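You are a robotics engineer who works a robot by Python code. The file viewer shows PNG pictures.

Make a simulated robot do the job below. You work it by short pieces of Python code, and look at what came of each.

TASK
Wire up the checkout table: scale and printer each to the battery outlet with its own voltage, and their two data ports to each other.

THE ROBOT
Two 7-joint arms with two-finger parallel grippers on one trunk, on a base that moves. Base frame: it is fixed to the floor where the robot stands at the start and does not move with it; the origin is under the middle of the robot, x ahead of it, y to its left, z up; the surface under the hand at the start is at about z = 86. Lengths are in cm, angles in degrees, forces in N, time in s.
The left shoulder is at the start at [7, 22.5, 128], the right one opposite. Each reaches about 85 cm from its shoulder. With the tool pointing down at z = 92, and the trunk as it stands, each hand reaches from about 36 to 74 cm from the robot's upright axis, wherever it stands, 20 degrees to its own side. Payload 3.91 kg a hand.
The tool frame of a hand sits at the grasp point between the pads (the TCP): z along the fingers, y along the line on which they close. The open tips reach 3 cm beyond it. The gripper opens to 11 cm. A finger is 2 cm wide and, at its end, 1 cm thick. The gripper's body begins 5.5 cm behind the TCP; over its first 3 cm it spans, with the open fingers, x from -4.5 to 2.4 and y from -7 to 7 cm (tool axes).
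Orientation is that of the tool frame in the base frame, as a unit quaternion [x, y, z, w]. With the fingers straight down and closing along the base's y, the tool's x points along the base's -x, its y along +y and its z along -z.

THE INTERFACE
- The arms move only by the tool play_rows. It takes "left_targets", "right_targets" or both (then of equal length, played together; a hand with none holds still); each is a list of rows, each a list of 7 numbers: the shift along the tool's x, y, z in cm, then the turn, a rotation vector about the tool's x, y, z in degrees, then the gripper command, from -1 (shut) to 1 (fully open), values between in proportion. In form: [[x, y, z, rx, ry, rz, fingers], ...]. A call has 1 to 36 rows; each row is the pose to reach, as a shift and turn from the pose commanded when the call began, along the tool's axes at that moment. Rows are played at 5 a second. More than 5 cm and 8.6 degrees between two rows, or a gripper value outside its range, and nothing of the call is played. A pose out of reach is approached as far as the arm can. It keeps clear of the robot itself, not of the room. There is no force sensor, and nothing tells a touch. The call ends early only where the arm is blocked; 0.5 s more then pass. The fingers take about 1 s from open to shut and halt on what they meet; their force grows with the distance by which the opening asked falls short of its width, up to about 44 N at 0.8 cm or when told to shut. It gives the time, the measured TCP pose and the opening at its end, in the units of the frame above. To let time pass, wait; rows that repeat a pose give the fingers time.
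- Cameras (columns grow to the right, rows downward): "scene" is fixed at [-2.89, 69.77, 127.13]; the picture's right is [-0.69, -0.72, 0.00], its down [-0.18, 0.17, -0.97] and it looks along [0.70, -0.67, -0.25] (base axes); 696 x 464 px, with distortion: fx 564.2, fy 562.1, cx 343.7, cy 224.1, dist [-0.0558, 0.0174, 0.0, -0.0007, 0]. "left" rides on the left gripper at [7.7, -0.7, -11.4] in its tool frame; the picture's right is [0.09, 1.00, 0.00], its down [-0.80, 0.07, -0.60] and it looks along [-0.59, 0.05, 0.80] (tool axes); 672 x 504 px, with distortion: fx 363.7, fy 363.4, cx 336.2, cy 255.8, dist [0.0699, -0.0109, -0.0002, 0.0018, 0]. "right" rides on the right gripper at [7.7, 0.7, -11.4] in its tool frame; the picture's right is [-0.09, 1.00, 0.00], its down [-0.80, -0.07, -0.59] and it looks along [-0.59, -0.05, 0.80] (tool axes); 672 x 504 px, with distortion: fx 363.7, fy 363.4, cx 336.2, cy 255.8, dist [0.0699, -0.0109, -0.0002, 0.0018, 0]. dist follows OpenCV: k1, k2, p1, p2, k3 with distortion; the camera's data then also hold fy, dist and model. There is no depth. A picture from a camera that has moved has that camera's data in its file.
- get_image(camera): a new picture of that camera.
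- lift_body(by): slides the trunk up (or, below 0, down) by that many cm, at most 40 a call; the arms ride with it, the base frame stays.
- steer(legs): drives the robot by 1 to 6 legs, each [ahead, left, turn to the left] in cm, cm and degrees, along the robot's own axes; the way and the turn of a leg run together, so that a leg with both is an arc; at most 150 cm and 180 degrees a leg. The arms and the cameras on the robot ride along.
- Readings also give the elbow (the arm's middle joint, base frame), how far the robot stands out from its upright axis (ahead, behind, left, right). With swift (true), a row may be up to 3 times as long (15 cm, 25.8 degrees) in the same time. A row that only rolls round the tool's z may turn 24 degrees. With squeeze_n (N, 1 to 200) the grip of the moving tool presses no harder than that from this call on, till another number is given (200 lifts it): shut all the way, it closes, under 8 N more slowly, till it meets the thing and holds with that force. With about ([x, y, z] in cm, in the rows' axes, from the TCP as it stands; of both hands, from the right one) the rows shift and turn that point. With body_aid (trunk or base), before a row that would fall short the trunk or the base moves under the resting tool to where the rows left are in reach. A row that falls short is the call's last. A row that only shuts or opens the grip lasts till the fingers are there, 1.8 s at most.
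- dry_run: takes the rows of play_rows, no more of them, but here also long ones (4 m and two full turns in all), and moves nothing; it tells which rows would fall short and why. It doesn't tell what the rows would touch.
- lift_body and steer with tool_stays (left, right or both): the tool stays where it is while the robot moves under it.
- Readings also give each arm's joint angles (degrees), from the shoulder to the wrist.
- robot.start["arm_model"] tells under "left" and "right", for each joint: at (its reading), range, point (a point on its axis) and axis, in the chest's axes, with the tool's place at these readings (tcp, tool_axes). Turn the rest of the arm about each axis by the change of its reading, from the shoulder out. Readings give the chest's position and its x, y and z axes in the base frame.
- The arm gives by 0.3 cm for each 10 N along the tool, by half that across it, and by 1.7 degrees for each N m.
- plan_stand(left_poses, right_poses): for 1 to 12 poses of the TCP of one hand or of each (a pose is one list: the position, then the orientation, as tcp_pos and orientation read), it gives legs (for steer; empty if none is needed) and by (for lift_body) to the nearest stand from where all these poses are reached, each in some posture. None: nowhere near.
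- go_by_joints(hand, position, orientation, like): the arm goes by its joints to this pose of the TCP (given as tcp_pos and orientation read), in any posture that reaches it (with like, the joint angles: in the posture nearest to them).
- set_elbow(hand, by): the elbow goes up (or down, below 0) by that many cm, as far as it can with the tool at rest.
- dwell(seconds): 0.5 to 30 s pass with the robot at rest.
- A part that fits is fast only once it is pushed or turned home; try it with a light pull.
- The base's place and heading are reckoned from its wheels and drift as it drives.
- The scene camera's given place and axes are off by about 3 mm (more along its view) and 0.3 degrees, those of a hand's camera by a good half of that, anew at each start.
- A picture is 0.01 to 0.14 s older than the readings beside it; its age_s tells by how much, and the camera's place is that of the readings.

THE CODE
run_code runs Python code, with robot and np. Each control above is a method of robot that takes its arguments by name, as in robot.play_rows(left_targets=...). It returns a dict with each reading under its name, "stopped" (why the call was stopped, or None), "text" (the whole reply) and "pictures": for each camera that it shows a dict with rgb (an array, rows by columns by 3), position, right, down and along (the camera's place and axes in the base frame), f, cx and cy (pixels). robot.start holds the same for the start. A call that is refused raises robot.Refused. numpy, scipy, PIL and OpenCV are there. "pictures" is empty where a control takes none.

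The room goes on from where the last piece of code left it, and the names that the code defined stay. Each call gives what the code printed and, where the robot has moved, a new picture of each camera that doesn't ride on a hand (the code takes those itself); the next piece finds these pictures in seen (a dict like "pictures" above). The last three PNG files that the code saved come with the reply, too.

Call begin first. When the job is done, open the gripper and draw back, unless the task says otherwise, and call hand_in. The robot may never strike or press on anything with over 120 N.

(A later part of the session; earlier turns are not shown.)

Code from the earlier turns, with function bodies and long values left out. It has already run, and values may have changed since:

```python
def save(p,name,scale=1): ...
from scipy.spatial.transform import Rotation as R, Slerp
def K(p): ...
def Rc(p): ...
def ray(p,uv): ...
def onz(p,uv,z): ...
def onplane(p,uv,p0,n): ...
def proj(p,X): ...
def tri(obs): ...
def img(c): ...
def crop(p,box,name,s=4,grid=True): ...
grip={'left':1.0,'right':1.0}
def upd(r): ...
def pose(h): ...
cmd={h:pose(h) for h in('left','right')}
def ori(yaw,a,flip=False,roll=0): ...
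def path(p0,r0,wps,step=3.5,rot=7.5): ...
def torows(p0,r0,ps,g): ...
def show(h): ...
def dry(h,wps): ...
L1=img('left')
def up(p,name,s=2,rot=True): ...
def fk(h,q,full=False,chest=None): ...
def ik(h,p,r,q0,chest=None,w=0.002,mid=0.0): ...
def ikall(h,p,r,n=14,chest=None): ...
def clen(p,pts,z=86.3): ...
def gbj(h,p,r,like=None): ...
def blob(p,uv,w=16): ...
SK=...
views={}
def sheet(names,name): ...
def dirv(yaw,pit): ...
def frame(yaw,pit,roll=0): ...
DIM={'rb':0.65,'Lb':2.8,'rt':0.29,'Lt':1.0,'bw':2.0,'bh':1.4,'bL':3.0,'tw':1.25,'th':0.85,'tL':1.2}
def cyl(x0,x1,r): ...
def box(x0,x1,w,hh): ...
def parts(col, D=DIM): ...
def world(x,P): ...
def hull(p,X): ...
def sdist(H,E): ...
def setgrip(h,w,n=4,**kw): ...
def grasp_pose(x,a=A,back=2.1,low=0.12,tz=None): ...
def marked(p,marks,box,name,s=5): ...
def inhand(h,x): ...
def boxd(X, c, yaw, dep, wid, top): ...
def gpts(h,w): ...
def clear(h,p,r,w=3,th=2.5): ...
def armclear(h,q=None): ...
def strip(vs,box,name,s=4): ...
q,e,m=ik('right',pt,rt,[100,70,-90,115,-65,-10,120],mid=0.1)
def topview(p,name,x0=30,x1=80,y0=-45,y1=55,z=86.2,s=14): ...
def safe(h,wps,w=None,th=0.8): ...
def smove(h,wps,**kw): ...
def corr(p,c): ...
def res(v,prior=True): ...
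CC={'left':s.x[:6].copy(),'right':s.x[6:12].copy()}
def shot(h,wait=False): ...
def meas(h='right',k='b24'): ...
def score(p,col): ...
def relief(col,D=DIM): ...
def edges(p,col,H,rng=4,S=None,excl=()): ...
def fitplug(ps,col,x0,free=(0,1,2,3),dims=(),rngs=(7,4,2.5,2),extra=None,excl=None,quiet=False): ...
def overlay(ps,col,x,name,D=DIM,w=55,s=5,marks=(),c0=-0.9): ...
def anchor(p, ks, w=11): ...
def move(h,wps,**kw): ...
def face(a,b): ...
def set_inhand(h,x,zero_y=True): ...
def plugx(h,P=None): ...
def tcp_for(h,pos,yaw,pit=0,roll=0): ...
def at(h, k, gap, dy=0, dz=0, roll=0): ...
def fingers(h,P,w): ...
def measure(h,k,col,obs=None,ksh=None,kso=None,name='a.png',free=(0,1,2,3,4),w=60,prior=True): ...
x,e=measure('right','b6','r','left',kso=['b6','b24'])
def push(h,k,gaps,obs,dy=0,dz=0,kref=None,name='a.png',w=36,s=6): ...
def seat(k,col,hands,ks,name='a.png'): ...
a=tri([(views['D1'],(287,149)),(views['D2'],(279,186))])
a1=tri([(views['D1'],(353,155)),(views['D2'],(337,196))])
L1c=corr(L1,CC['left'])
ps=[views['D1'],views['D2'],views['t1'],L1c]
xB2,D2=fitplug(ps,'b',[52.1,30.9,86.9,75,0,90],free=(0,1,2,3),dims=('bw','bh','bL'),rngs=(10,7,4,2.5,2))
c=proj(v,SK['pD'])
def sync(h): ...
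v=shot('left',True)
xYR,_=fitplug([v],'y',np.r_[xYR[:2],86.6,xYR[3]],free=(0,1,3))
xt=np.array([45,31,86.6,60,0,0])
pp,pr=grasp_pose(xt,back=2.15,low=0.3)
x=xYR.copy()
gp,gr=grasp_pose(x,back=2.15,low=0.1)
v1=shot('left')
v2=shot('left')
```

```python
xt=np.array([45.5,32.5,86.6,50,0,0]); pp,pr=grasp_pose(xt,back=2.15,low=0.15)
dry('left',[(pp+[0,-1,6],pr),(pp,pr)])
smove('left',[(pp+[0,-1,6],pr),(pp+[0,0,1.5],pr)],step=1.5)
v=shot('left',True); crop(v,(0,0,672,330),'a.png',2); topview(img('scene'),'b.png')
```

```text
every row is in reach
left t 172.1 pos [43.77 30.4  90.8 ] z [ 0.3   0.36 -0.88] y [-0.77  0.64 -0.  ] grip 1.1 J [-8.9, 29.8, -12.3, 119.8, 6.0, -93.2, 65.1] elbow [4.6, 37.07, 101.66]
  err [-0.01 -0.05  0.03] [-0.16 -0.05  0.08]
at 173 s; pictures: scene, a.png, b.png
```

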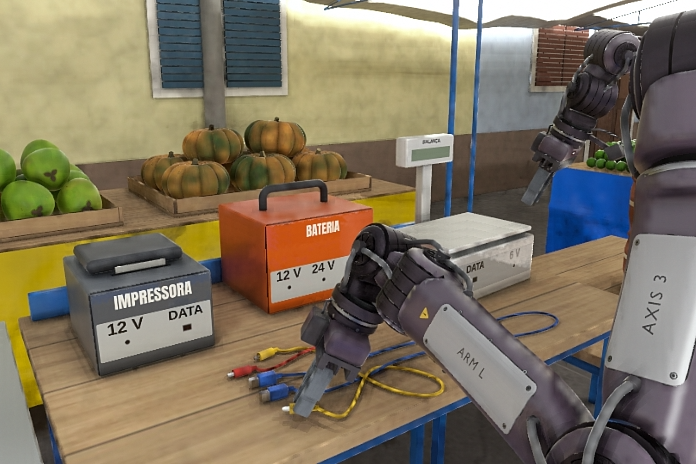

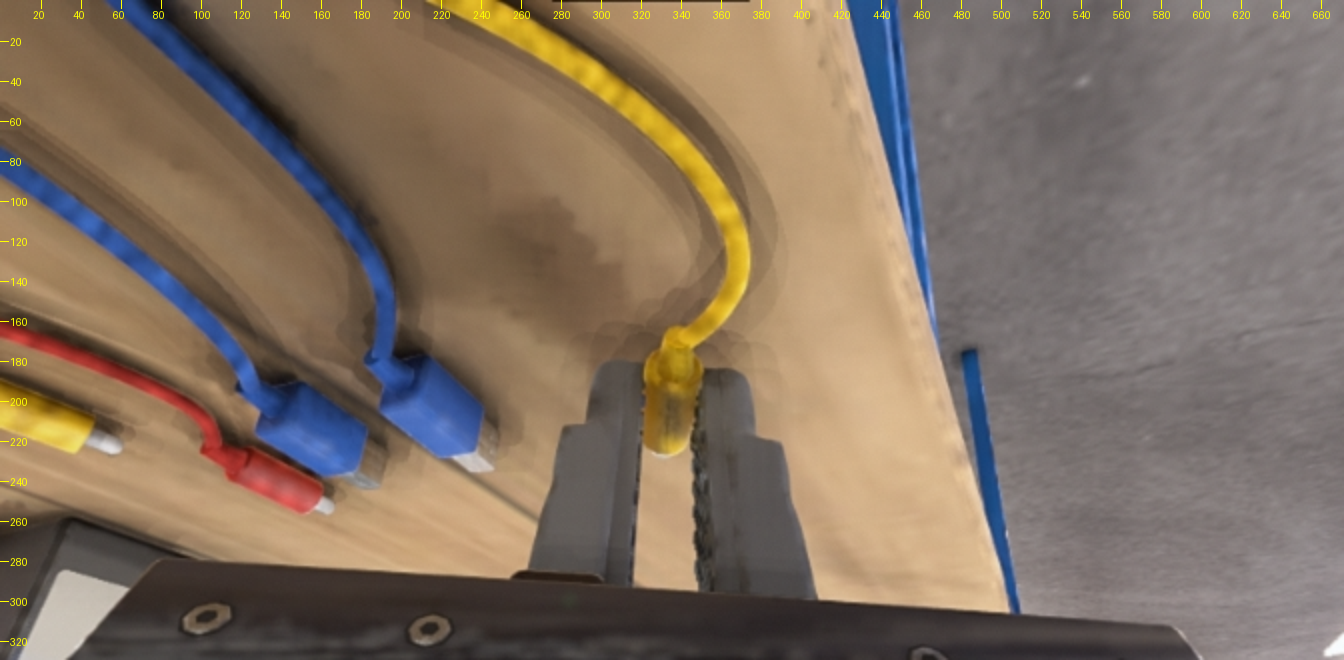

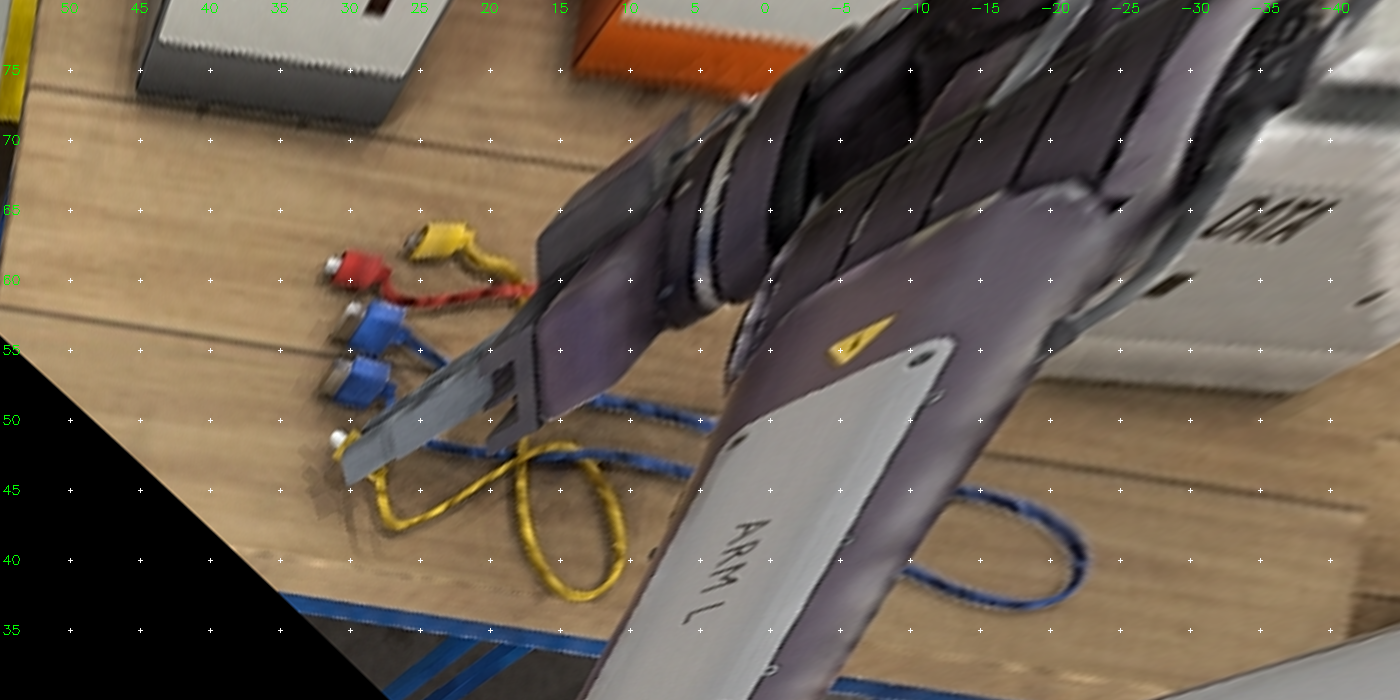

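```python
pp=pp+[0.5,0.5,0]
move('left',[(pp,pr)],step=0.5); setgrip('left',3.0,4)
move('left',[(pp+[0,0,4],pr)],step=1.5,quiet=True)
v=shot('left',True); views['y2']=v; crop(v,(0,0,672,330),'a.png',2)
vv=views['D2']; xR2,_=fitplug([views['D1'],views['D2']],'r',[60.8,31.3,86.6,68],free=(0,1,3),rngs=(14,8,4,2))
gp,gr=grasp_pose(xR2,back=2.15,low=0.1); print(clear('left',gp,gr))
smove('left',[(gp+[-0.5,-1,4],gr)],step=2.5)
v=shot('left',True); xR2,_=fitplug([v],'r',xR2,free=(0,1,3)); overlay([v],'r',xR2,'b.png',w=90)
```

```text
left t 173.9 pos [44.3  31.11 89.33] z [ 0.3   0.36 -0.88] y [-0.77  0.64 -0.  ] grip 1.1 J [-8.9, 29.4, -12.3, 117.2, 6.0, -90.7, 64.9] elbow [5.02, 37.14, 101.71]
  err [0.02 0.16 0.06] [-0.16 -0.05  0.08]
left grip 2.98
fit [60.04 31.47 86.6  78.46  0.    0.  ] {} n [44, 52] med 0.72
{}
left t 178.7 pos [58.9  27.85 93.31] z [ 0.1   0.46 -0.88] y [-0.98  0.2   0.  ] grip 2.98 J [31.8, 19.7, -29.4, 80.9, 10.2, -105.4, 85.4] elbow [23.54, 31.83, 104.58]
  err [-0.1   0.    0.09] [ 0.05  0.01 -0.25]
fit [59.91 31.39 86.6  80.12  0.    0.  ] {} n [76] med 0.19
at 179 s; pictures: scene, a.png, b.png
```

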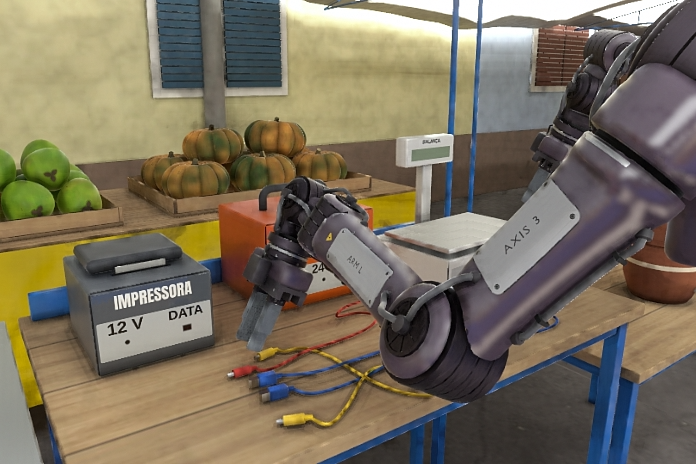

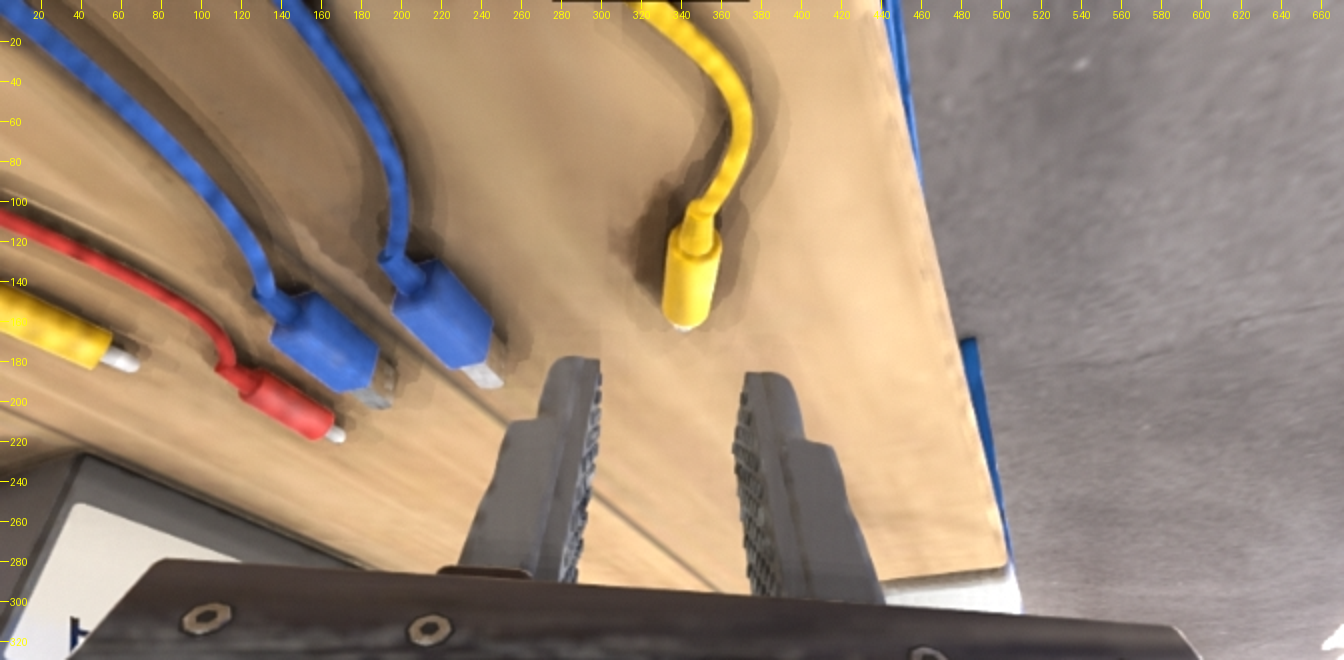

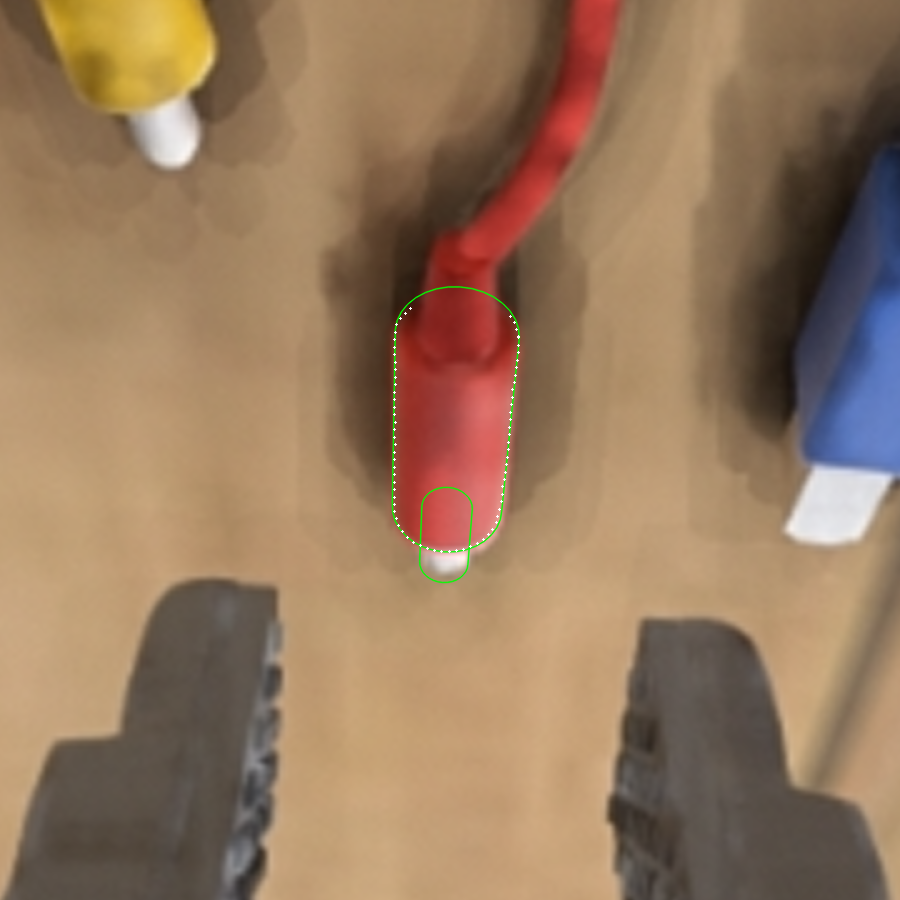

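```python
ps=[views['D1'],views['D2'],views['t1'],L1c,views['y2']]
for p in ps: p['side']=1
xB1,D1=fitplug(ps,'b',[55.65,30.0,86.69,72,0,90],free=(0,1,2,3),dims=('bw','bh','bL'),rngs=(7,4,2.5,2))
overlay(ps,'b',xB1,'a.png',D1,w=50)
print('sD left'); ikall('left',[49.5,-17.8,93.1],ori(-3.7,28),8)
def roll_pose(c,hd,roll,flip,prot=0.2):
    # c: middle of the plug body; axis lies prot beyond the fingertips
    r=R.from_rotvec(dirv(hd,0)*np.radians(roll))*ori(hd+(180 if flip else 0),0); return np.array(c)-r.apply([0,0,3+prot]),r
for flip in(0,1):
    P=roll_pose([60,42,86.95],72,-55,flip); print(flip,P[0],P[1].as_matrix()[:,2],clear('left',*P,w=1.3)); ikall('left',*P,8)
```

```text
fit [55.67 30.12 86.81 75.44  0.   90.  ] {'bw': 1.409, 'bh': 1.243, 'bL': 2.41} n [47, 50, 40, 54, 73] med 0.54
sD left
   q [ 41. -13. -56.  69. -49. -84. 103.] margin 10 elbow [ 27.  14. 107.]
   q [ 45. -14. -58.  66. -60. -81. 115.] margin 9 elbow [ 28.  13. 108.]
0 [57.51 42.81 88.79] [ 0.78 -0.25 -0.57] {'body-table': np.float64(1.3)}
   q [ 37.  -8.  81.  76. -61. -70.  53.] margin 15 elbow [ 25.  20. 104.]
   q [ 56. -17.  93.  83.  11. -81. -24.] margin 6 elbow [ 31.  16. 111.]
   q [ 47.  75. -85.  84.   1.   6. 168.] margin 4 elbow [ 14.  51. 122.]
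1 [57.51 42.81 88.79] [ 0.78 -0.25 -0.57] {'body-table': np.float64(1.3)}
   q [ 12.  69. -36.  83. -14.   5. -26.] margin 61 elbow [ 11.  50. 117.]
   q [ 35.  75. -70.  84.  -3.   6. -16.] margin 60 elbow [ 13.  51. 120.]
   q [ 42.  75. -79.  84.  -0.   6. -13.] margin 60 elbow [ 14.  51. 121.]
   q [  0.  55.  -9.  82. -30.   0. -42.] margin 54 elbow [  9.  47. 111.]
   q [ 70.  -7. 104.  76.  61. -70. 100.] margin 16 elbow [ 35.  21. 117.]
   q [  36.   -7.   80.   75.  -62.  -69. -124.] margin 16 elbow [ 25.  20. 104.]
at 179 s; pictures: a.png
```

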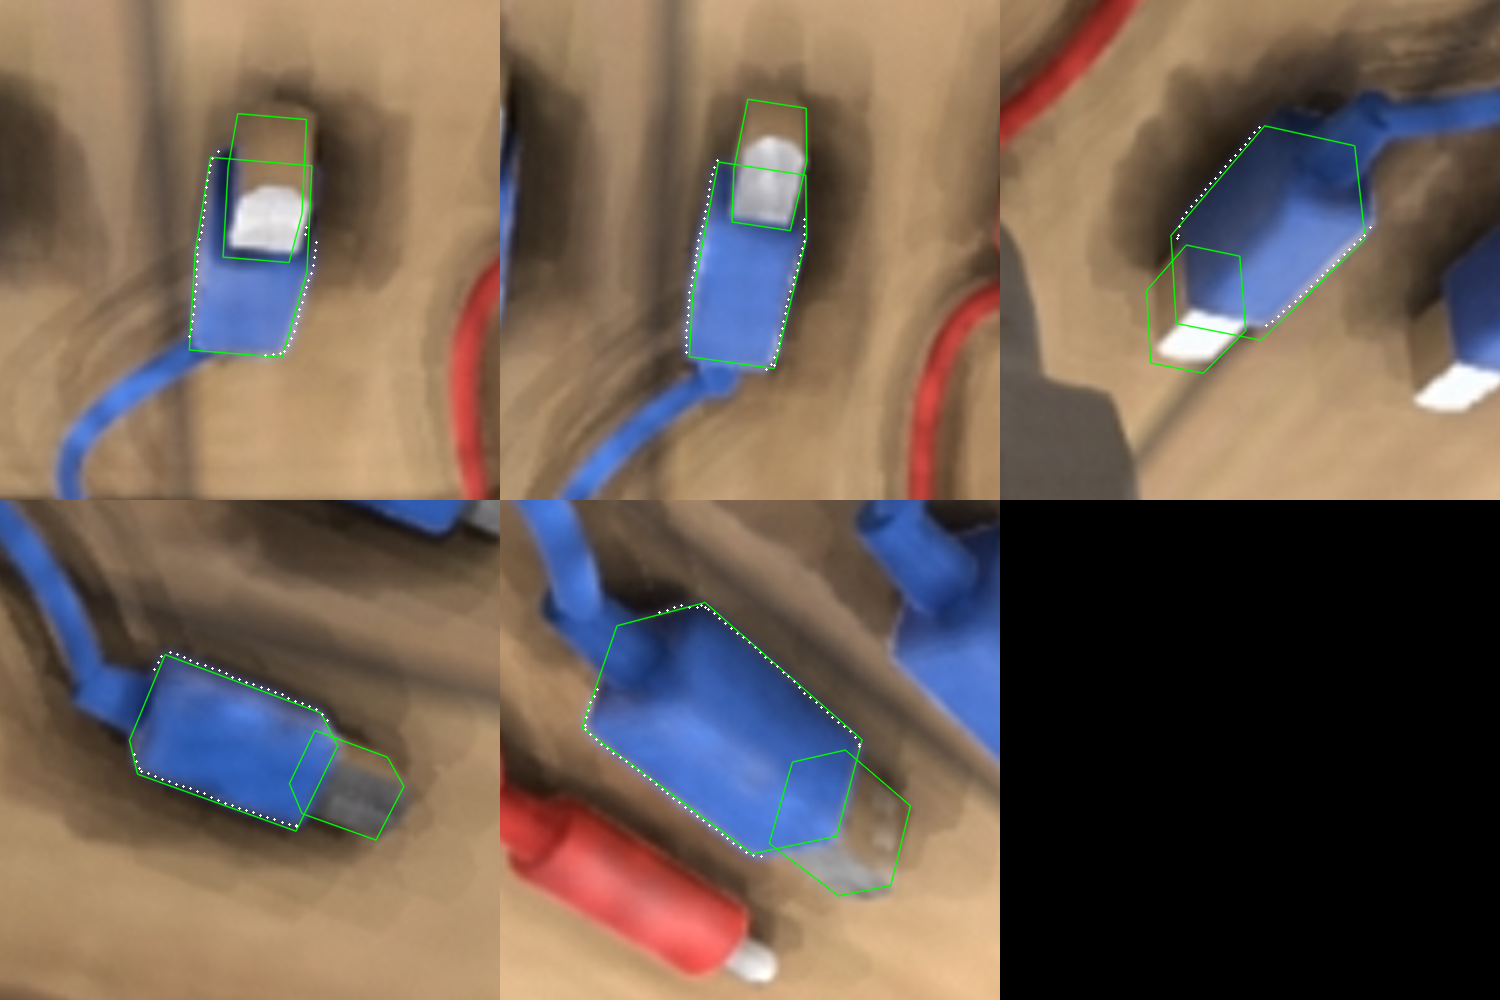

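```python
DIM.update(bw=1.4,bh=1.22,bL=2.52)
smove('left',[([58,28,96],ori(40,20)),([57,30,96],ori(0,15))],step=2.5)
r=upd(robot.set_elbow(hand='left',by=25)); show('left')
c=world(xB1,np.array([[-1.26,0,0]]))[0]; c[2]=86.7
gp,gr=roll_pose(c,74,0,1); print(gp)
smove('left',[([56,30,96],ori(-50,8)),(gp+[0,0,4],gr)],step=2.5)
sync('left')
v=shot('left',True); v['side']=1
xB1,_=fitplug([v],'b',np.r_[xB1[:2],86.7,xB1[3:]],free=(0,1,3)); overlay([v],'b',xB1,'a.png',w=90)
```

```text
!!! t: 182.5
left_tcp_pos: [57.21, 29.4, 95.96]
left_orientation: [-0.084, 0.987, 0.014, 0.14]
left_grip_width: 2.98
left_joint angles: [23.9, -3.3, 20.9, 93.3, -46.1, -102.0, 34.3]
left_elbow: [20.89, 21.7, 101.09]
left hand out of reach, approached as far as the arm can: row 11 (row 11: the arm would meet the robot's body; short by 0.2 cm and 3.0 degrees)
right_tcp_pos: [45.9, -26.81, 107.98]
right_orientation: [-0.085, 0.973, 0.018, 0.215]
right_grip_width: 2.59
right_joint angles: [109.9, 74.6, -102.1, 127.6, -74.0, -8.8, 132.1]
right_elbow: [16.35, -50.95, 130.81]
left joints allow a turn about the tool's z of: [0.0, -220.0]
trunk travel left (down, up): [-77.5, 16.5]
robot x, y, heading: [0.03, 0.17, 0.0]
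stands out: [60.2, 26.5, 36.5, 58.0]
chest position: [0.48, -0.09, 127.92]
chest axes: [[1.0, 0.0, -0.0035], [0.0, 1.0, 0.0008], [0.0035, -0.0008, 1.0]]
Traceback (most recent call last):
  File "code51", line 3, in <module>
    smove('left',[([58,28,96],ori(40,20)),([57,30,96],ori(0,15))],step=2.5)
    ~~~~~^^^^^^^^^^^^^^^^^^^^^^^^^^^^^^^^^^^^^^^^^^^^^^^^^^^^^^^^^^^^^^^^^^
  File "code27", line 13, in smove
    safe(h,wps); return move(h,wps,**kw)
                        ~~~~^^^^^^^^^^^^
  File "code34", line 5, in move
    kw.setdefault('fromcmd',True); return _move(h,wps,**kw)
                                          ~~~~~^^^^^^^^^^^^
  File "code7", line 12, in move
    print('!!!',r['text']); cmd[h]=pose(h); raise RuntimeError('move fell short')
                                            ^^^^^^^^^^^^^^^^^^^^^^^^^^^^^^^^^^^^^
RuntimeError: move fell short
at 182 s; pictures: scene
```

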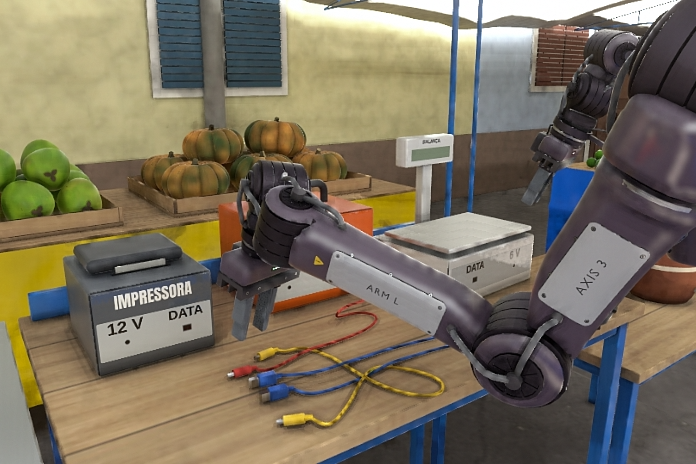

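```python
smove('left',[([58,30,106],ori(3,32))],step=2.5)
q,e,m=ik('left',np.array([56,32,106.]),ori(-20,25),[98,55,-110,95,-50,0,90],mid=0.1); print(q,e,m)
try: gbj('left',[56,32,106.],ori(-20,25),q)
except robot.Refused as ex: print('refused',ex)
```

```text
!!! t: 182.9
left_tcp_pos: [57.37, 29.4, 96.18]
left_orientation: [-0.085, 0.986, 0.014, 0.141]
left_grip_width: 2.98
left_joint angles: [24.1, -3.3, 20.9, 93.3, -46.0, -102.2, 34.3]
left_elbow: [20.8, 21.42, 101.6]
left hand out of reach, approached as far as the arm can: row 1 (row 1: the arm would meet the robot's body; short by 1.9 cm and 3.0 degrees)
right_tcp_pos: [45.92, -26.82, 107.97]
right_orientation: [-0.085, 0.973, 0.018, 0.215]
right_grip_width: 2.59
right_joint angles: [109.9, 74.6, -102.1, 127.6, -74.0, -8.8, 132.1]
right_elbow: [16.35, -50.95, 130.81]
left joints allow a turn about the tool's z of: [0.0, -220.0]
trunk travel left (down, up): [-77.5, 16.5]
robot x, y, heading: [0.03, 0.17, 0.0]
stands out: [60.2, 26.5, 36.5, 58.0]
chest position: [0.5, -0.09, 127.92]
chest axes: [[1.0, 0.0, -0.0037], [0.0, 1.0, 0.0008], [0.0037, -0.0008, 1.0]]
Traceback (most recent call last):
  File "code52", line 2, in <module>
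    smove('left',[([58,30,106],ori(3,32))],step=2.5)
    ~~~~~^^^^^^^^^^^^^^^^^^^^^^^^^^^^^^^^^^^^^^^^^^^
  File "code27", line 13, in smove
    safe(h,wps); return move(h,wps,**kw)
                        ~~~~^^^^^^^^^^^^
  File "code34", line 5, in move
    kw.setdefault('fromcmd',True); return _move(h,wps,**kw)
                                          ~~~~~^^^^^^^^^^^^
  File "code7", line 12, in move
    print('!!!',r['text']); cmd[h]=pose(h); raise RuntimeError('move fell short')
                                            ^^^^^^^^^^^^^^^^^^^^^^^^^^^^^^^^^^^^^
RuntimeError: move fell short
at 183 s; pictures: scene
```

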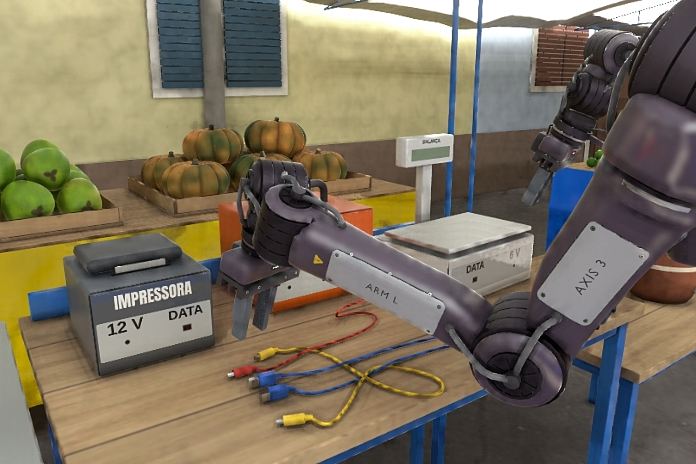

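```python
for wp in [[([58,28,96],ori(40,20))],[([62,27,97],ori(15,20))],[([62,24,98],ori(20,30)),([62,22,106],ori(20,32))]]:
    dry('left',wp)
r=upd(robot.set_elbow(hand='left',by=6)); cmd['left']=pose('left'); show('left')
```

```text
every row is in reach
every row is in reach
every row is in reach
left t 183.9 pos [57.37 29.4  96.15] z [ 0.28  0.05 -0.96] y [-0.17  0.99  0.  ] grip 2.98 J [30.3, -7.6, 30.5, 88.2, -72.2, -107.0, 52.0] elbow [23.55, 19.58, 102.93]
at 184 s; pictures: scene
```

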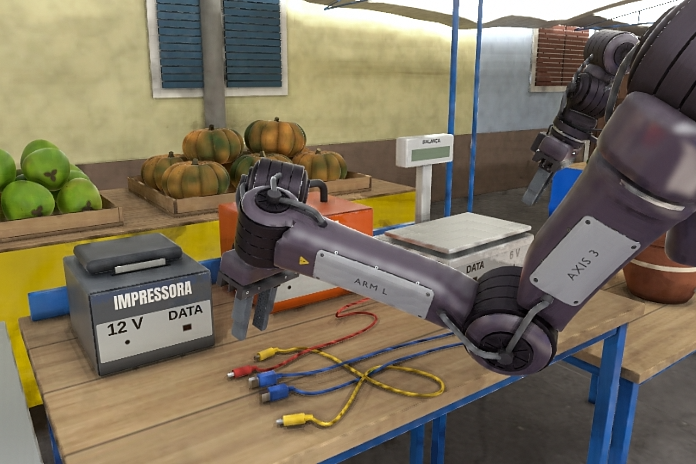

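```python
wp=[([61,26,98],ori(15,28)),([61,25,107],ori(15,34))]
r=dry('left',wp)
if 'every row' in r['text']:
    smove('left',wp,step=2.5)
    q,e,m=ik('left',np.array([56,30,107.]),ori(-20,25),[98,55,-110,95,-50,0,90],mid=0.1); print(q,e,m)
    try: gbj('left',[56,30,107.],ori(-20,25),q)
    except robot.Refused as ex: print('refused',ex)
```

```text
every row is in reach
left t 185.9 pos [ 60.79  25.1  107.09] z [ 0.54  0.14 -0.83] y [-0.26  0.97 -0.  ] grip 2.98 J [31.8, -3.9, 14.6, 99.5, -66.6, -102.2, 63.7] elbow [24.49, 21.23, 103.4]
  err [-0.21  0.1   0.09] [-0.21 -0.05 -0.16]
[ 106.79   65.05 -105.42  101.35  -64.36   -0.18  106.88] 0.0002820345530727559 19.640084238801435
left t 189.8 pos [ 55.96  30.01 106.87] z [ 0.4  -0.15 -0.9 ] y [ 0.34  0.94 -0.  ] grip 2.98 J [104.1, 65.7, -101.0, 102.0, -66.4, -1.2, 106.9] elbow [21.03, 49.08, 130.68]
at 190 s; pictures: scene
```

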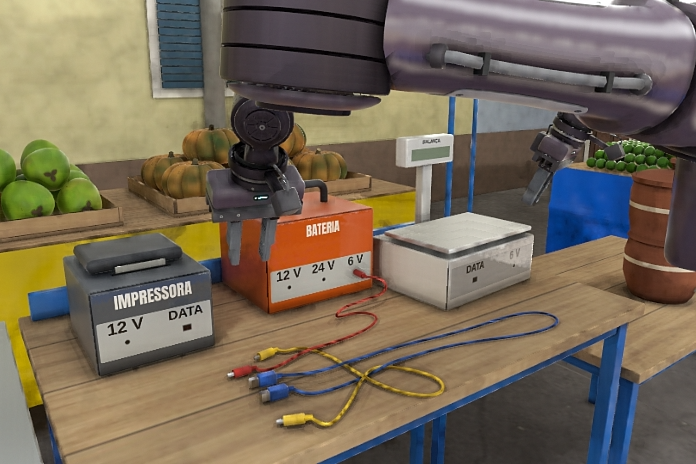

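```python
c=world(xB1,np.array([[-1.26,0,0]]))[0]; c[2]=86.7
gp,gr=roll_pose(c,74,0,1); print(gp)
smove('left',[([56,30,98],ori(-65,14)),(gp+[0,0,3.5],gr)],step=2.5)
sync('left')
v=shot('left',True); v['side']=1
xB1,_=fitplug([v],'b',np.r_[xB1[:2],86.7,xB1[3:]],free=(0,1,3)); overlay([v],'b',xB1,'a.png',w=90)
```

```text
[55.36 28.9  89.9 ]
left t 192.9 pos [55.41 28.95 93.67] z [-0.01  0.   -1.  ] y [ 0.96 -0.28 -0.01] grip 2.98 J [101.4, 39.9, -123.0, 78.5, -66.7, 13.5, 22.7] elbow [30.73, 40.55, 130.59]
  err [0.05 0.05 0.27] [ 0.07  0.48 -0.17]
sync [0.03 0.08 0.15] [ 0.07  0.48 -0.1 ]
fit [55.55 30.14 86.7  74.82  0.   90.  ] {} n [77] med 0.82
at 198 s; pictures: scene, a.png
```

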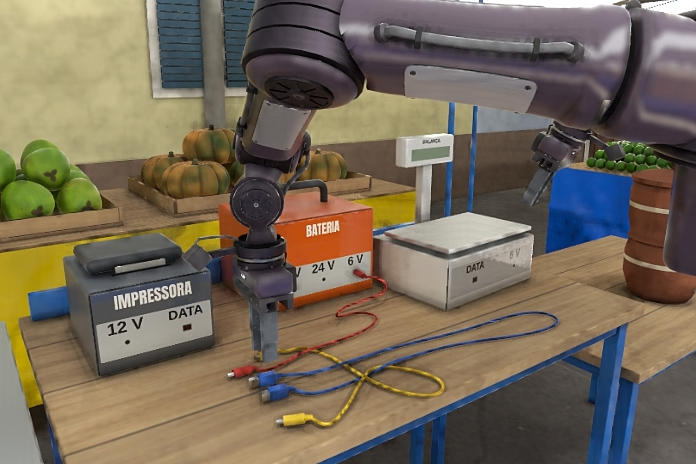

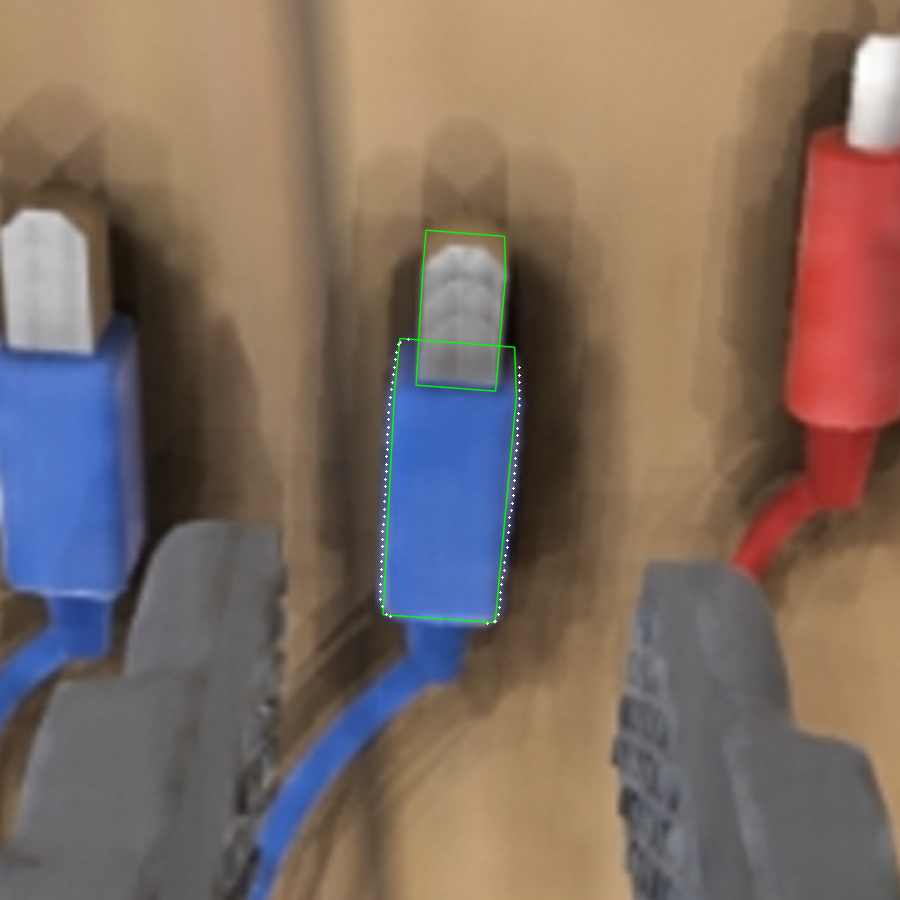

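```python
c=world(xB1,np.array([[-1.26,0,0]]))[0]; c[2]=86.7
gp,gr=roll_pose(c,74.8,0,1,0.15)
move('left',[(gp+[0,0,1.2],gr)],step=1.2,quiet=True); move('left',[(gp,gr)],step=0.4)
setgrip('left',0,6,squeeze_n=20)
v1=shot('left')
P=roll_pose([60,42,90],74.8,0,1,0.15)
smove('left',[(gp+[0,0.5,3],gr),P],step=1.5)
v2=shot('left',True)
P=roll_pose([60,41.5,89.5],74.8,-55,1,0.15)
smove('left',[P],step=1.5,rot=5)
v3=shot('left',True); strip([v1,v2,v3],(270,110,400,260),'a.png'); print(armclear('left'))
```

```text
left t 199.6 pos [55.28 28.79 89.78] z [ 0.  0. -1.] y [ 0.96 -0.27  0.  ] grip 2.98 J [96.5, 39.1, -122.9, 76.8, -62.7, 10.9, 23.4] elbow [31.29, 40.09, 128.58]
  err [ 0.06 -0.13 -0.07] [ 0.14 -0.18 -0.33]
left grip 1.19
left t 205.8 pos [60.04 41.91 93.08] z [ 0.  0. -1.] y [ 0.96 -0.27  0.  ] grip 1.19 J [97.5, 37.9, -128.5, 51.2, -65.6, 25.0, 1.4] elbow [31.42, 40.05, 128.66]
  err [ 0.04 -0.09 -0.07] [ 0.21 -0.27 -0.33]
left t 209.0 pos [57.42 42.14 91.25] z [ 0.8  -0.21 -0.57] y [ 0.55 -0.15  0.82] grip 1.19 J [81.2, 78.7, -120.9, 92.1, 4.9, 0.0, -4.0] elbow [14.24, 51.69, 124.63]
  err [-0.09 -0.04 -0.06] [ 0.05 -0.4   0.23]
{'printer': 24.9, 'lid': 28.9, 'battery': 39.1, 'handle': 46.4, 'scale': 51.2, 'pole': 65.6}
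at 209 s; pictures: scene, a.png
```

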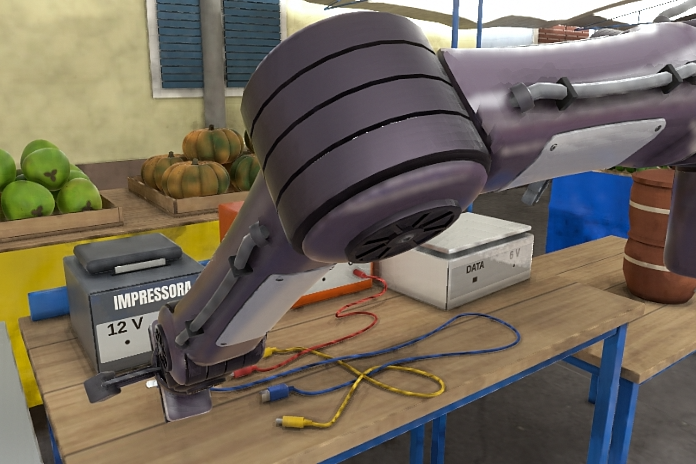

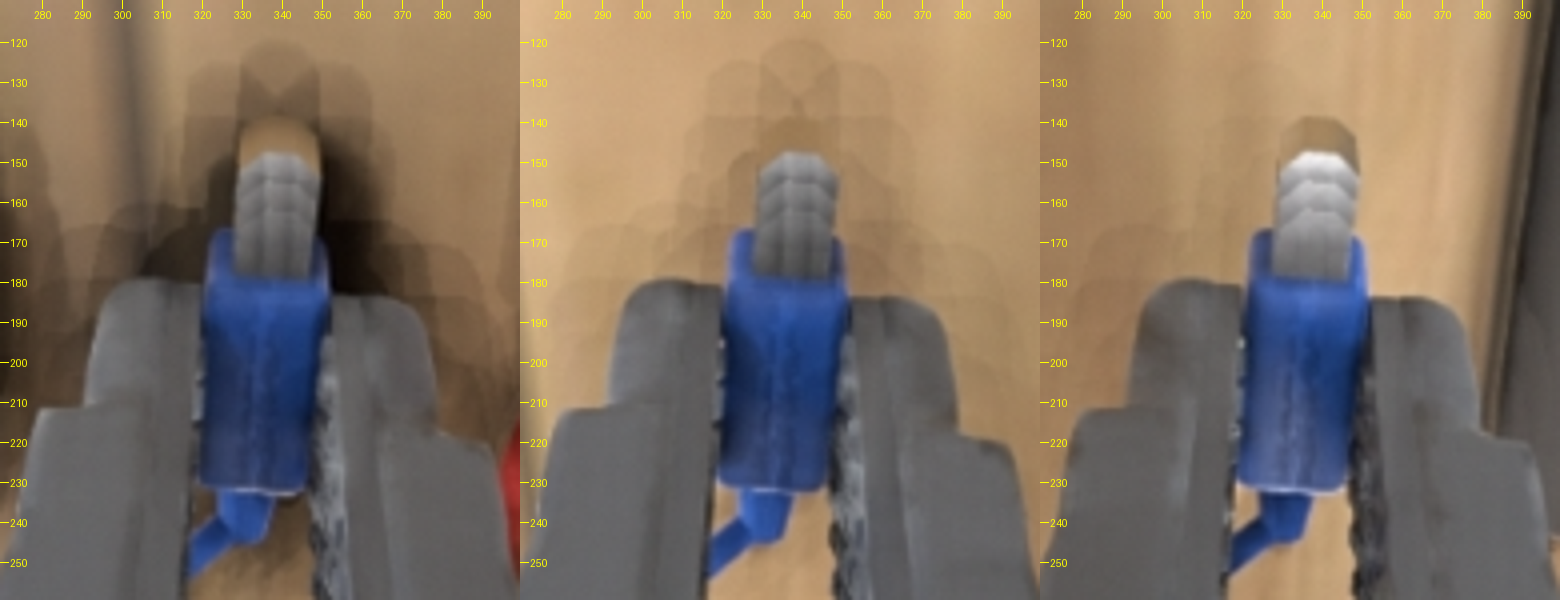

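```python
P=roll_pose([60,41.5,87.45],74.8,-57,1,0.15); print(clear('left',*P,w=1.3))
move('left',[P],step=0.5)
v4=shot('left',True)
P2=roll_pose([60,41.5,89.5],74.8,-57,1,0.15); move('left',[P2],step=0.8,quiet=True)
v5=shot('left',True)
strip([v3,v4,v5],(270,130,400,290),'a.png')
```

```text
{'body-table': np.float64(1.4)}
left t 211.4 pos [57.34 42.13 89.09] z [ 0.81 -0.22 -0.55] y [ 0.53 -0.14  0.84] grip 1.19 J [76.8, 75.8, -121.5, 88.8, 11.5, 0.4, -3.3] elbow [15.59, 51.27, 123.69]
  err [-0.11 -0.06 -0.08] [0.11 0.02 0.19]
at 213 s; pictures: scene, a.png
```

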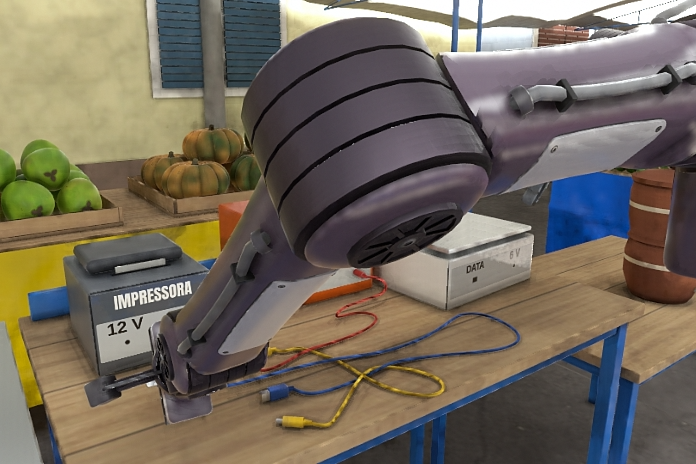

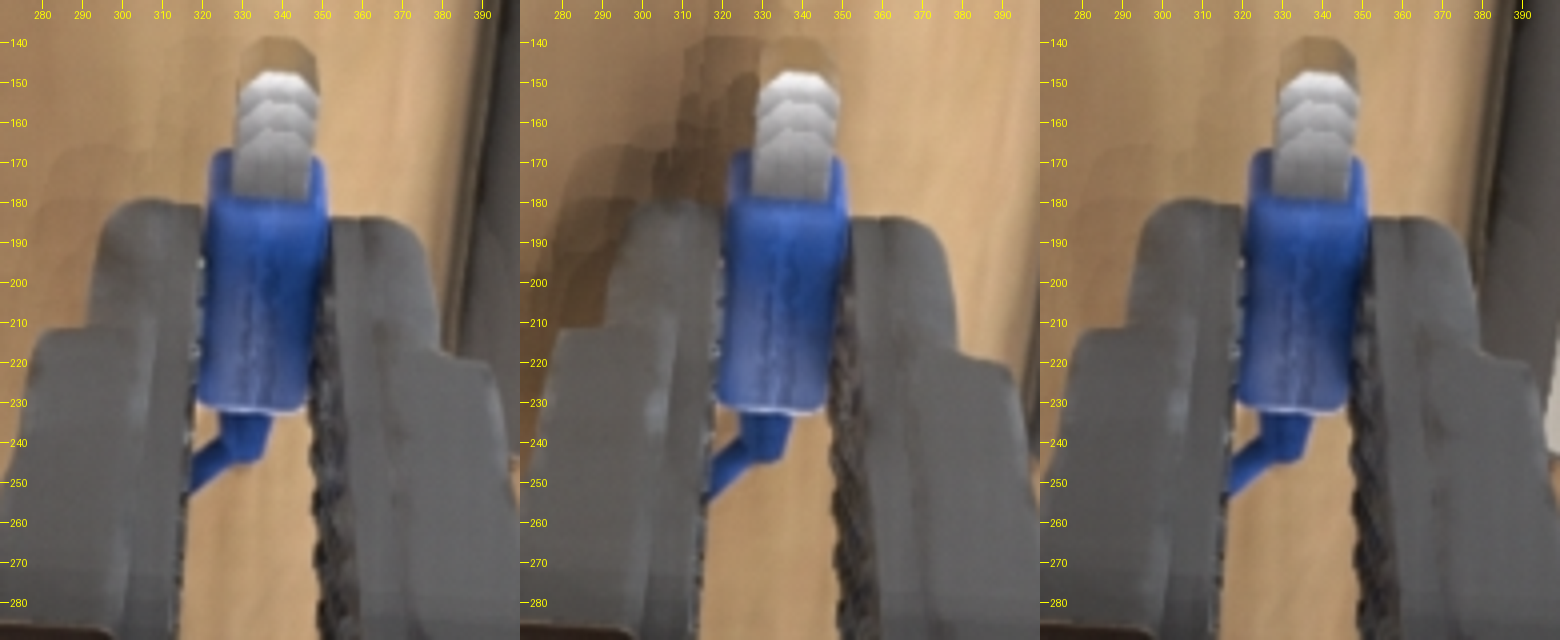

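```python
P=roll_pose([60,41.5,87.42],74.8,-60,1,0.15); print(clear('left',*P,w=1.3))
move('left',[P],step=0.5)
p,r=P; hz=r.apply([0,0,-1.]); hz[2]=0; hz/=np.linalg.norm(hz)
# open 0.7 cm with the lower finger held in place
g=1.9/11*2-1; grip['left']=g
move('left',[(p+r.apply([0,0.1,0]),r)],quiet=True); upd(robot.dwell(seconds=0.6))
v6=shot('left')
move('left',[(p+r.apply([0,0.3,0])+hz*1.6+[0,0,0.1],r)],step=0.8,quiet=True)
v7=shot('left',True)
move('left',[(p+r.apply([0,0.3,0])+hz*3+[0,0,2],r)],step=1)
v8=shot('left',True)
strip([v6,v7,v8],(260,80,400,260),'a.png')
```

```text
{'body-table': np.float64(0.8)}
left t 214.9 pos [57.5  42.12 88.96] z [ 0.84 -0.22 -0.5 ] y [ 0.48 -0.13  0.87] grip 1.19 J [76.4, 74.7, -124.7, 87.7, 18.2, 0.5, -2.8] elbow [15.74, 50.98, 123.66]
  err [ 0.13 -0.1  -0.04] [ 0.24 -0.11  0.15]
left t 218.6 pos [54.56 42.81 91.25] z [ 0.84 -0.22 -0.5 ] y [ 0.48 -0.13  0.87] grip 1.9 J [78.8, 83.0, -123.6, 95.2, 14.5, 1.3, -6.9] elbow [12.15, 52.24, 124.63]
  err [-0.06 -0.15 -0.  ] [ 0.24 -0.11  0.15]
at 219 s; pictures: scene, a.png
```

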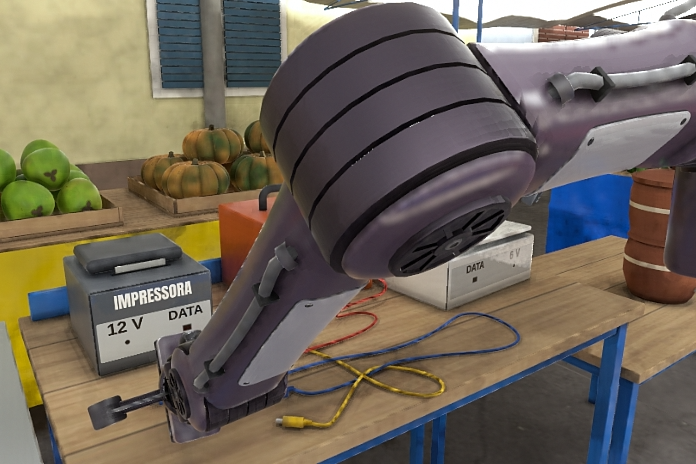

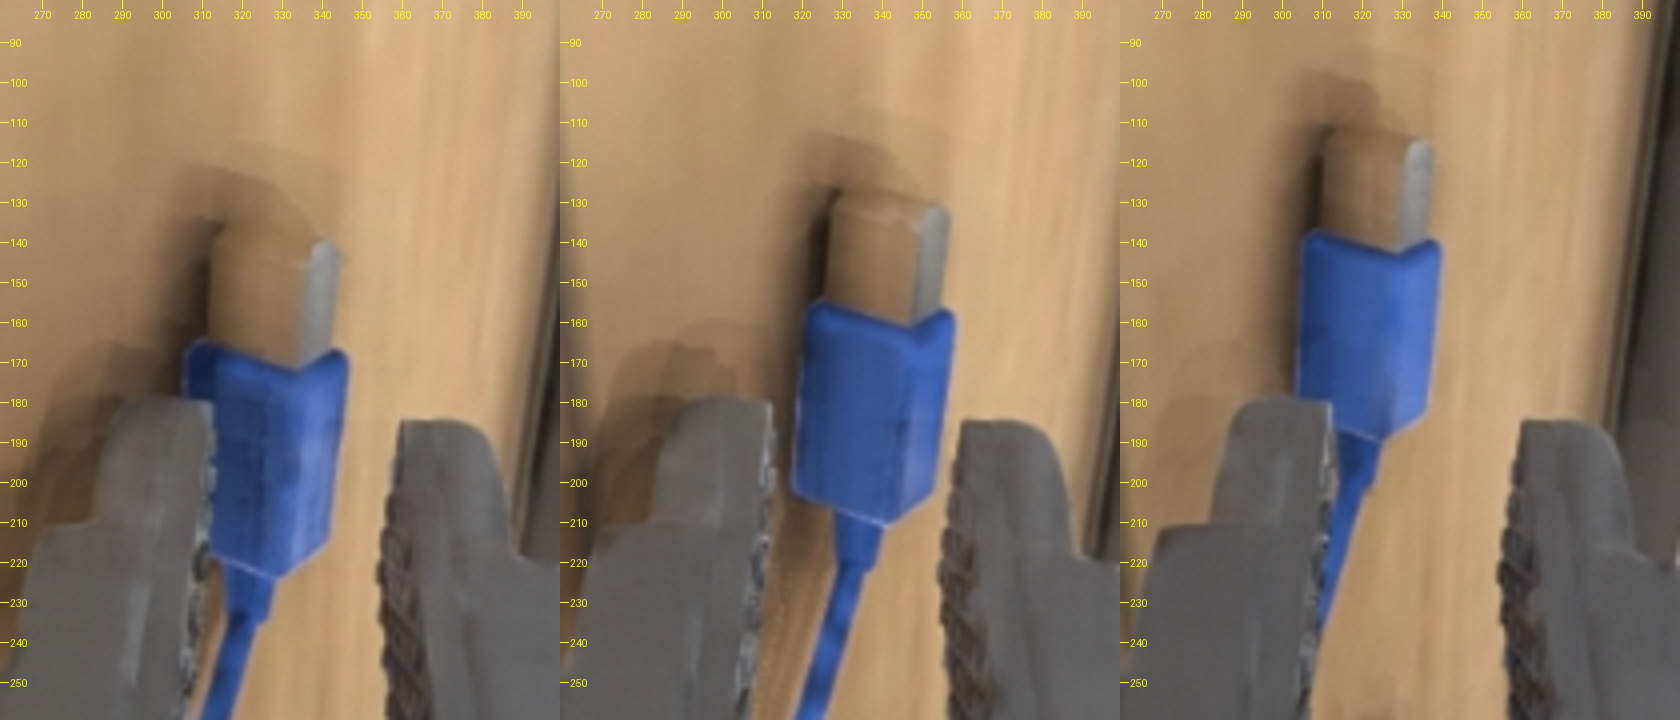

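```python
p,r=cmd['left']
grip['left']=6.6/11*2-1
smove('left',[(p+[0,0,3],r),([58.5,42,94.5],ori(-15,12))],step=1.5,rot=6)
v=shot('left',True); v['side']=1; views['e1']=v
crop(v,(200,60,480,260),'b.png',5)
xB1,_=fitplug([v],'b',[60.6,42.7,86.7,75,0,90],free=(0,1,3),rngs=(14,8,4,2.5)); overlay([v],'b',xB1,'a.png',w=90)
```

```text
left t 223.5 pos [58.34 41.96 94.34] z [ 0.2  -0.05 -0.98] y [0.26 0.97 0.  ] grip 6.64 J [89.0, 57.4, -102.0, 69.9, -65.4, 4.1, 88.8] elbow [24.89, 46.94, 126.37]
  err [-0.16 -0.04 -0.16] [ 0.07 -0.17 -0.12]
fit [61.03 42.3  86.7  74.38  0.   90.  ] {} n [72] med 0.2
at 224 s; pictures: scene, b.png, a.png
```

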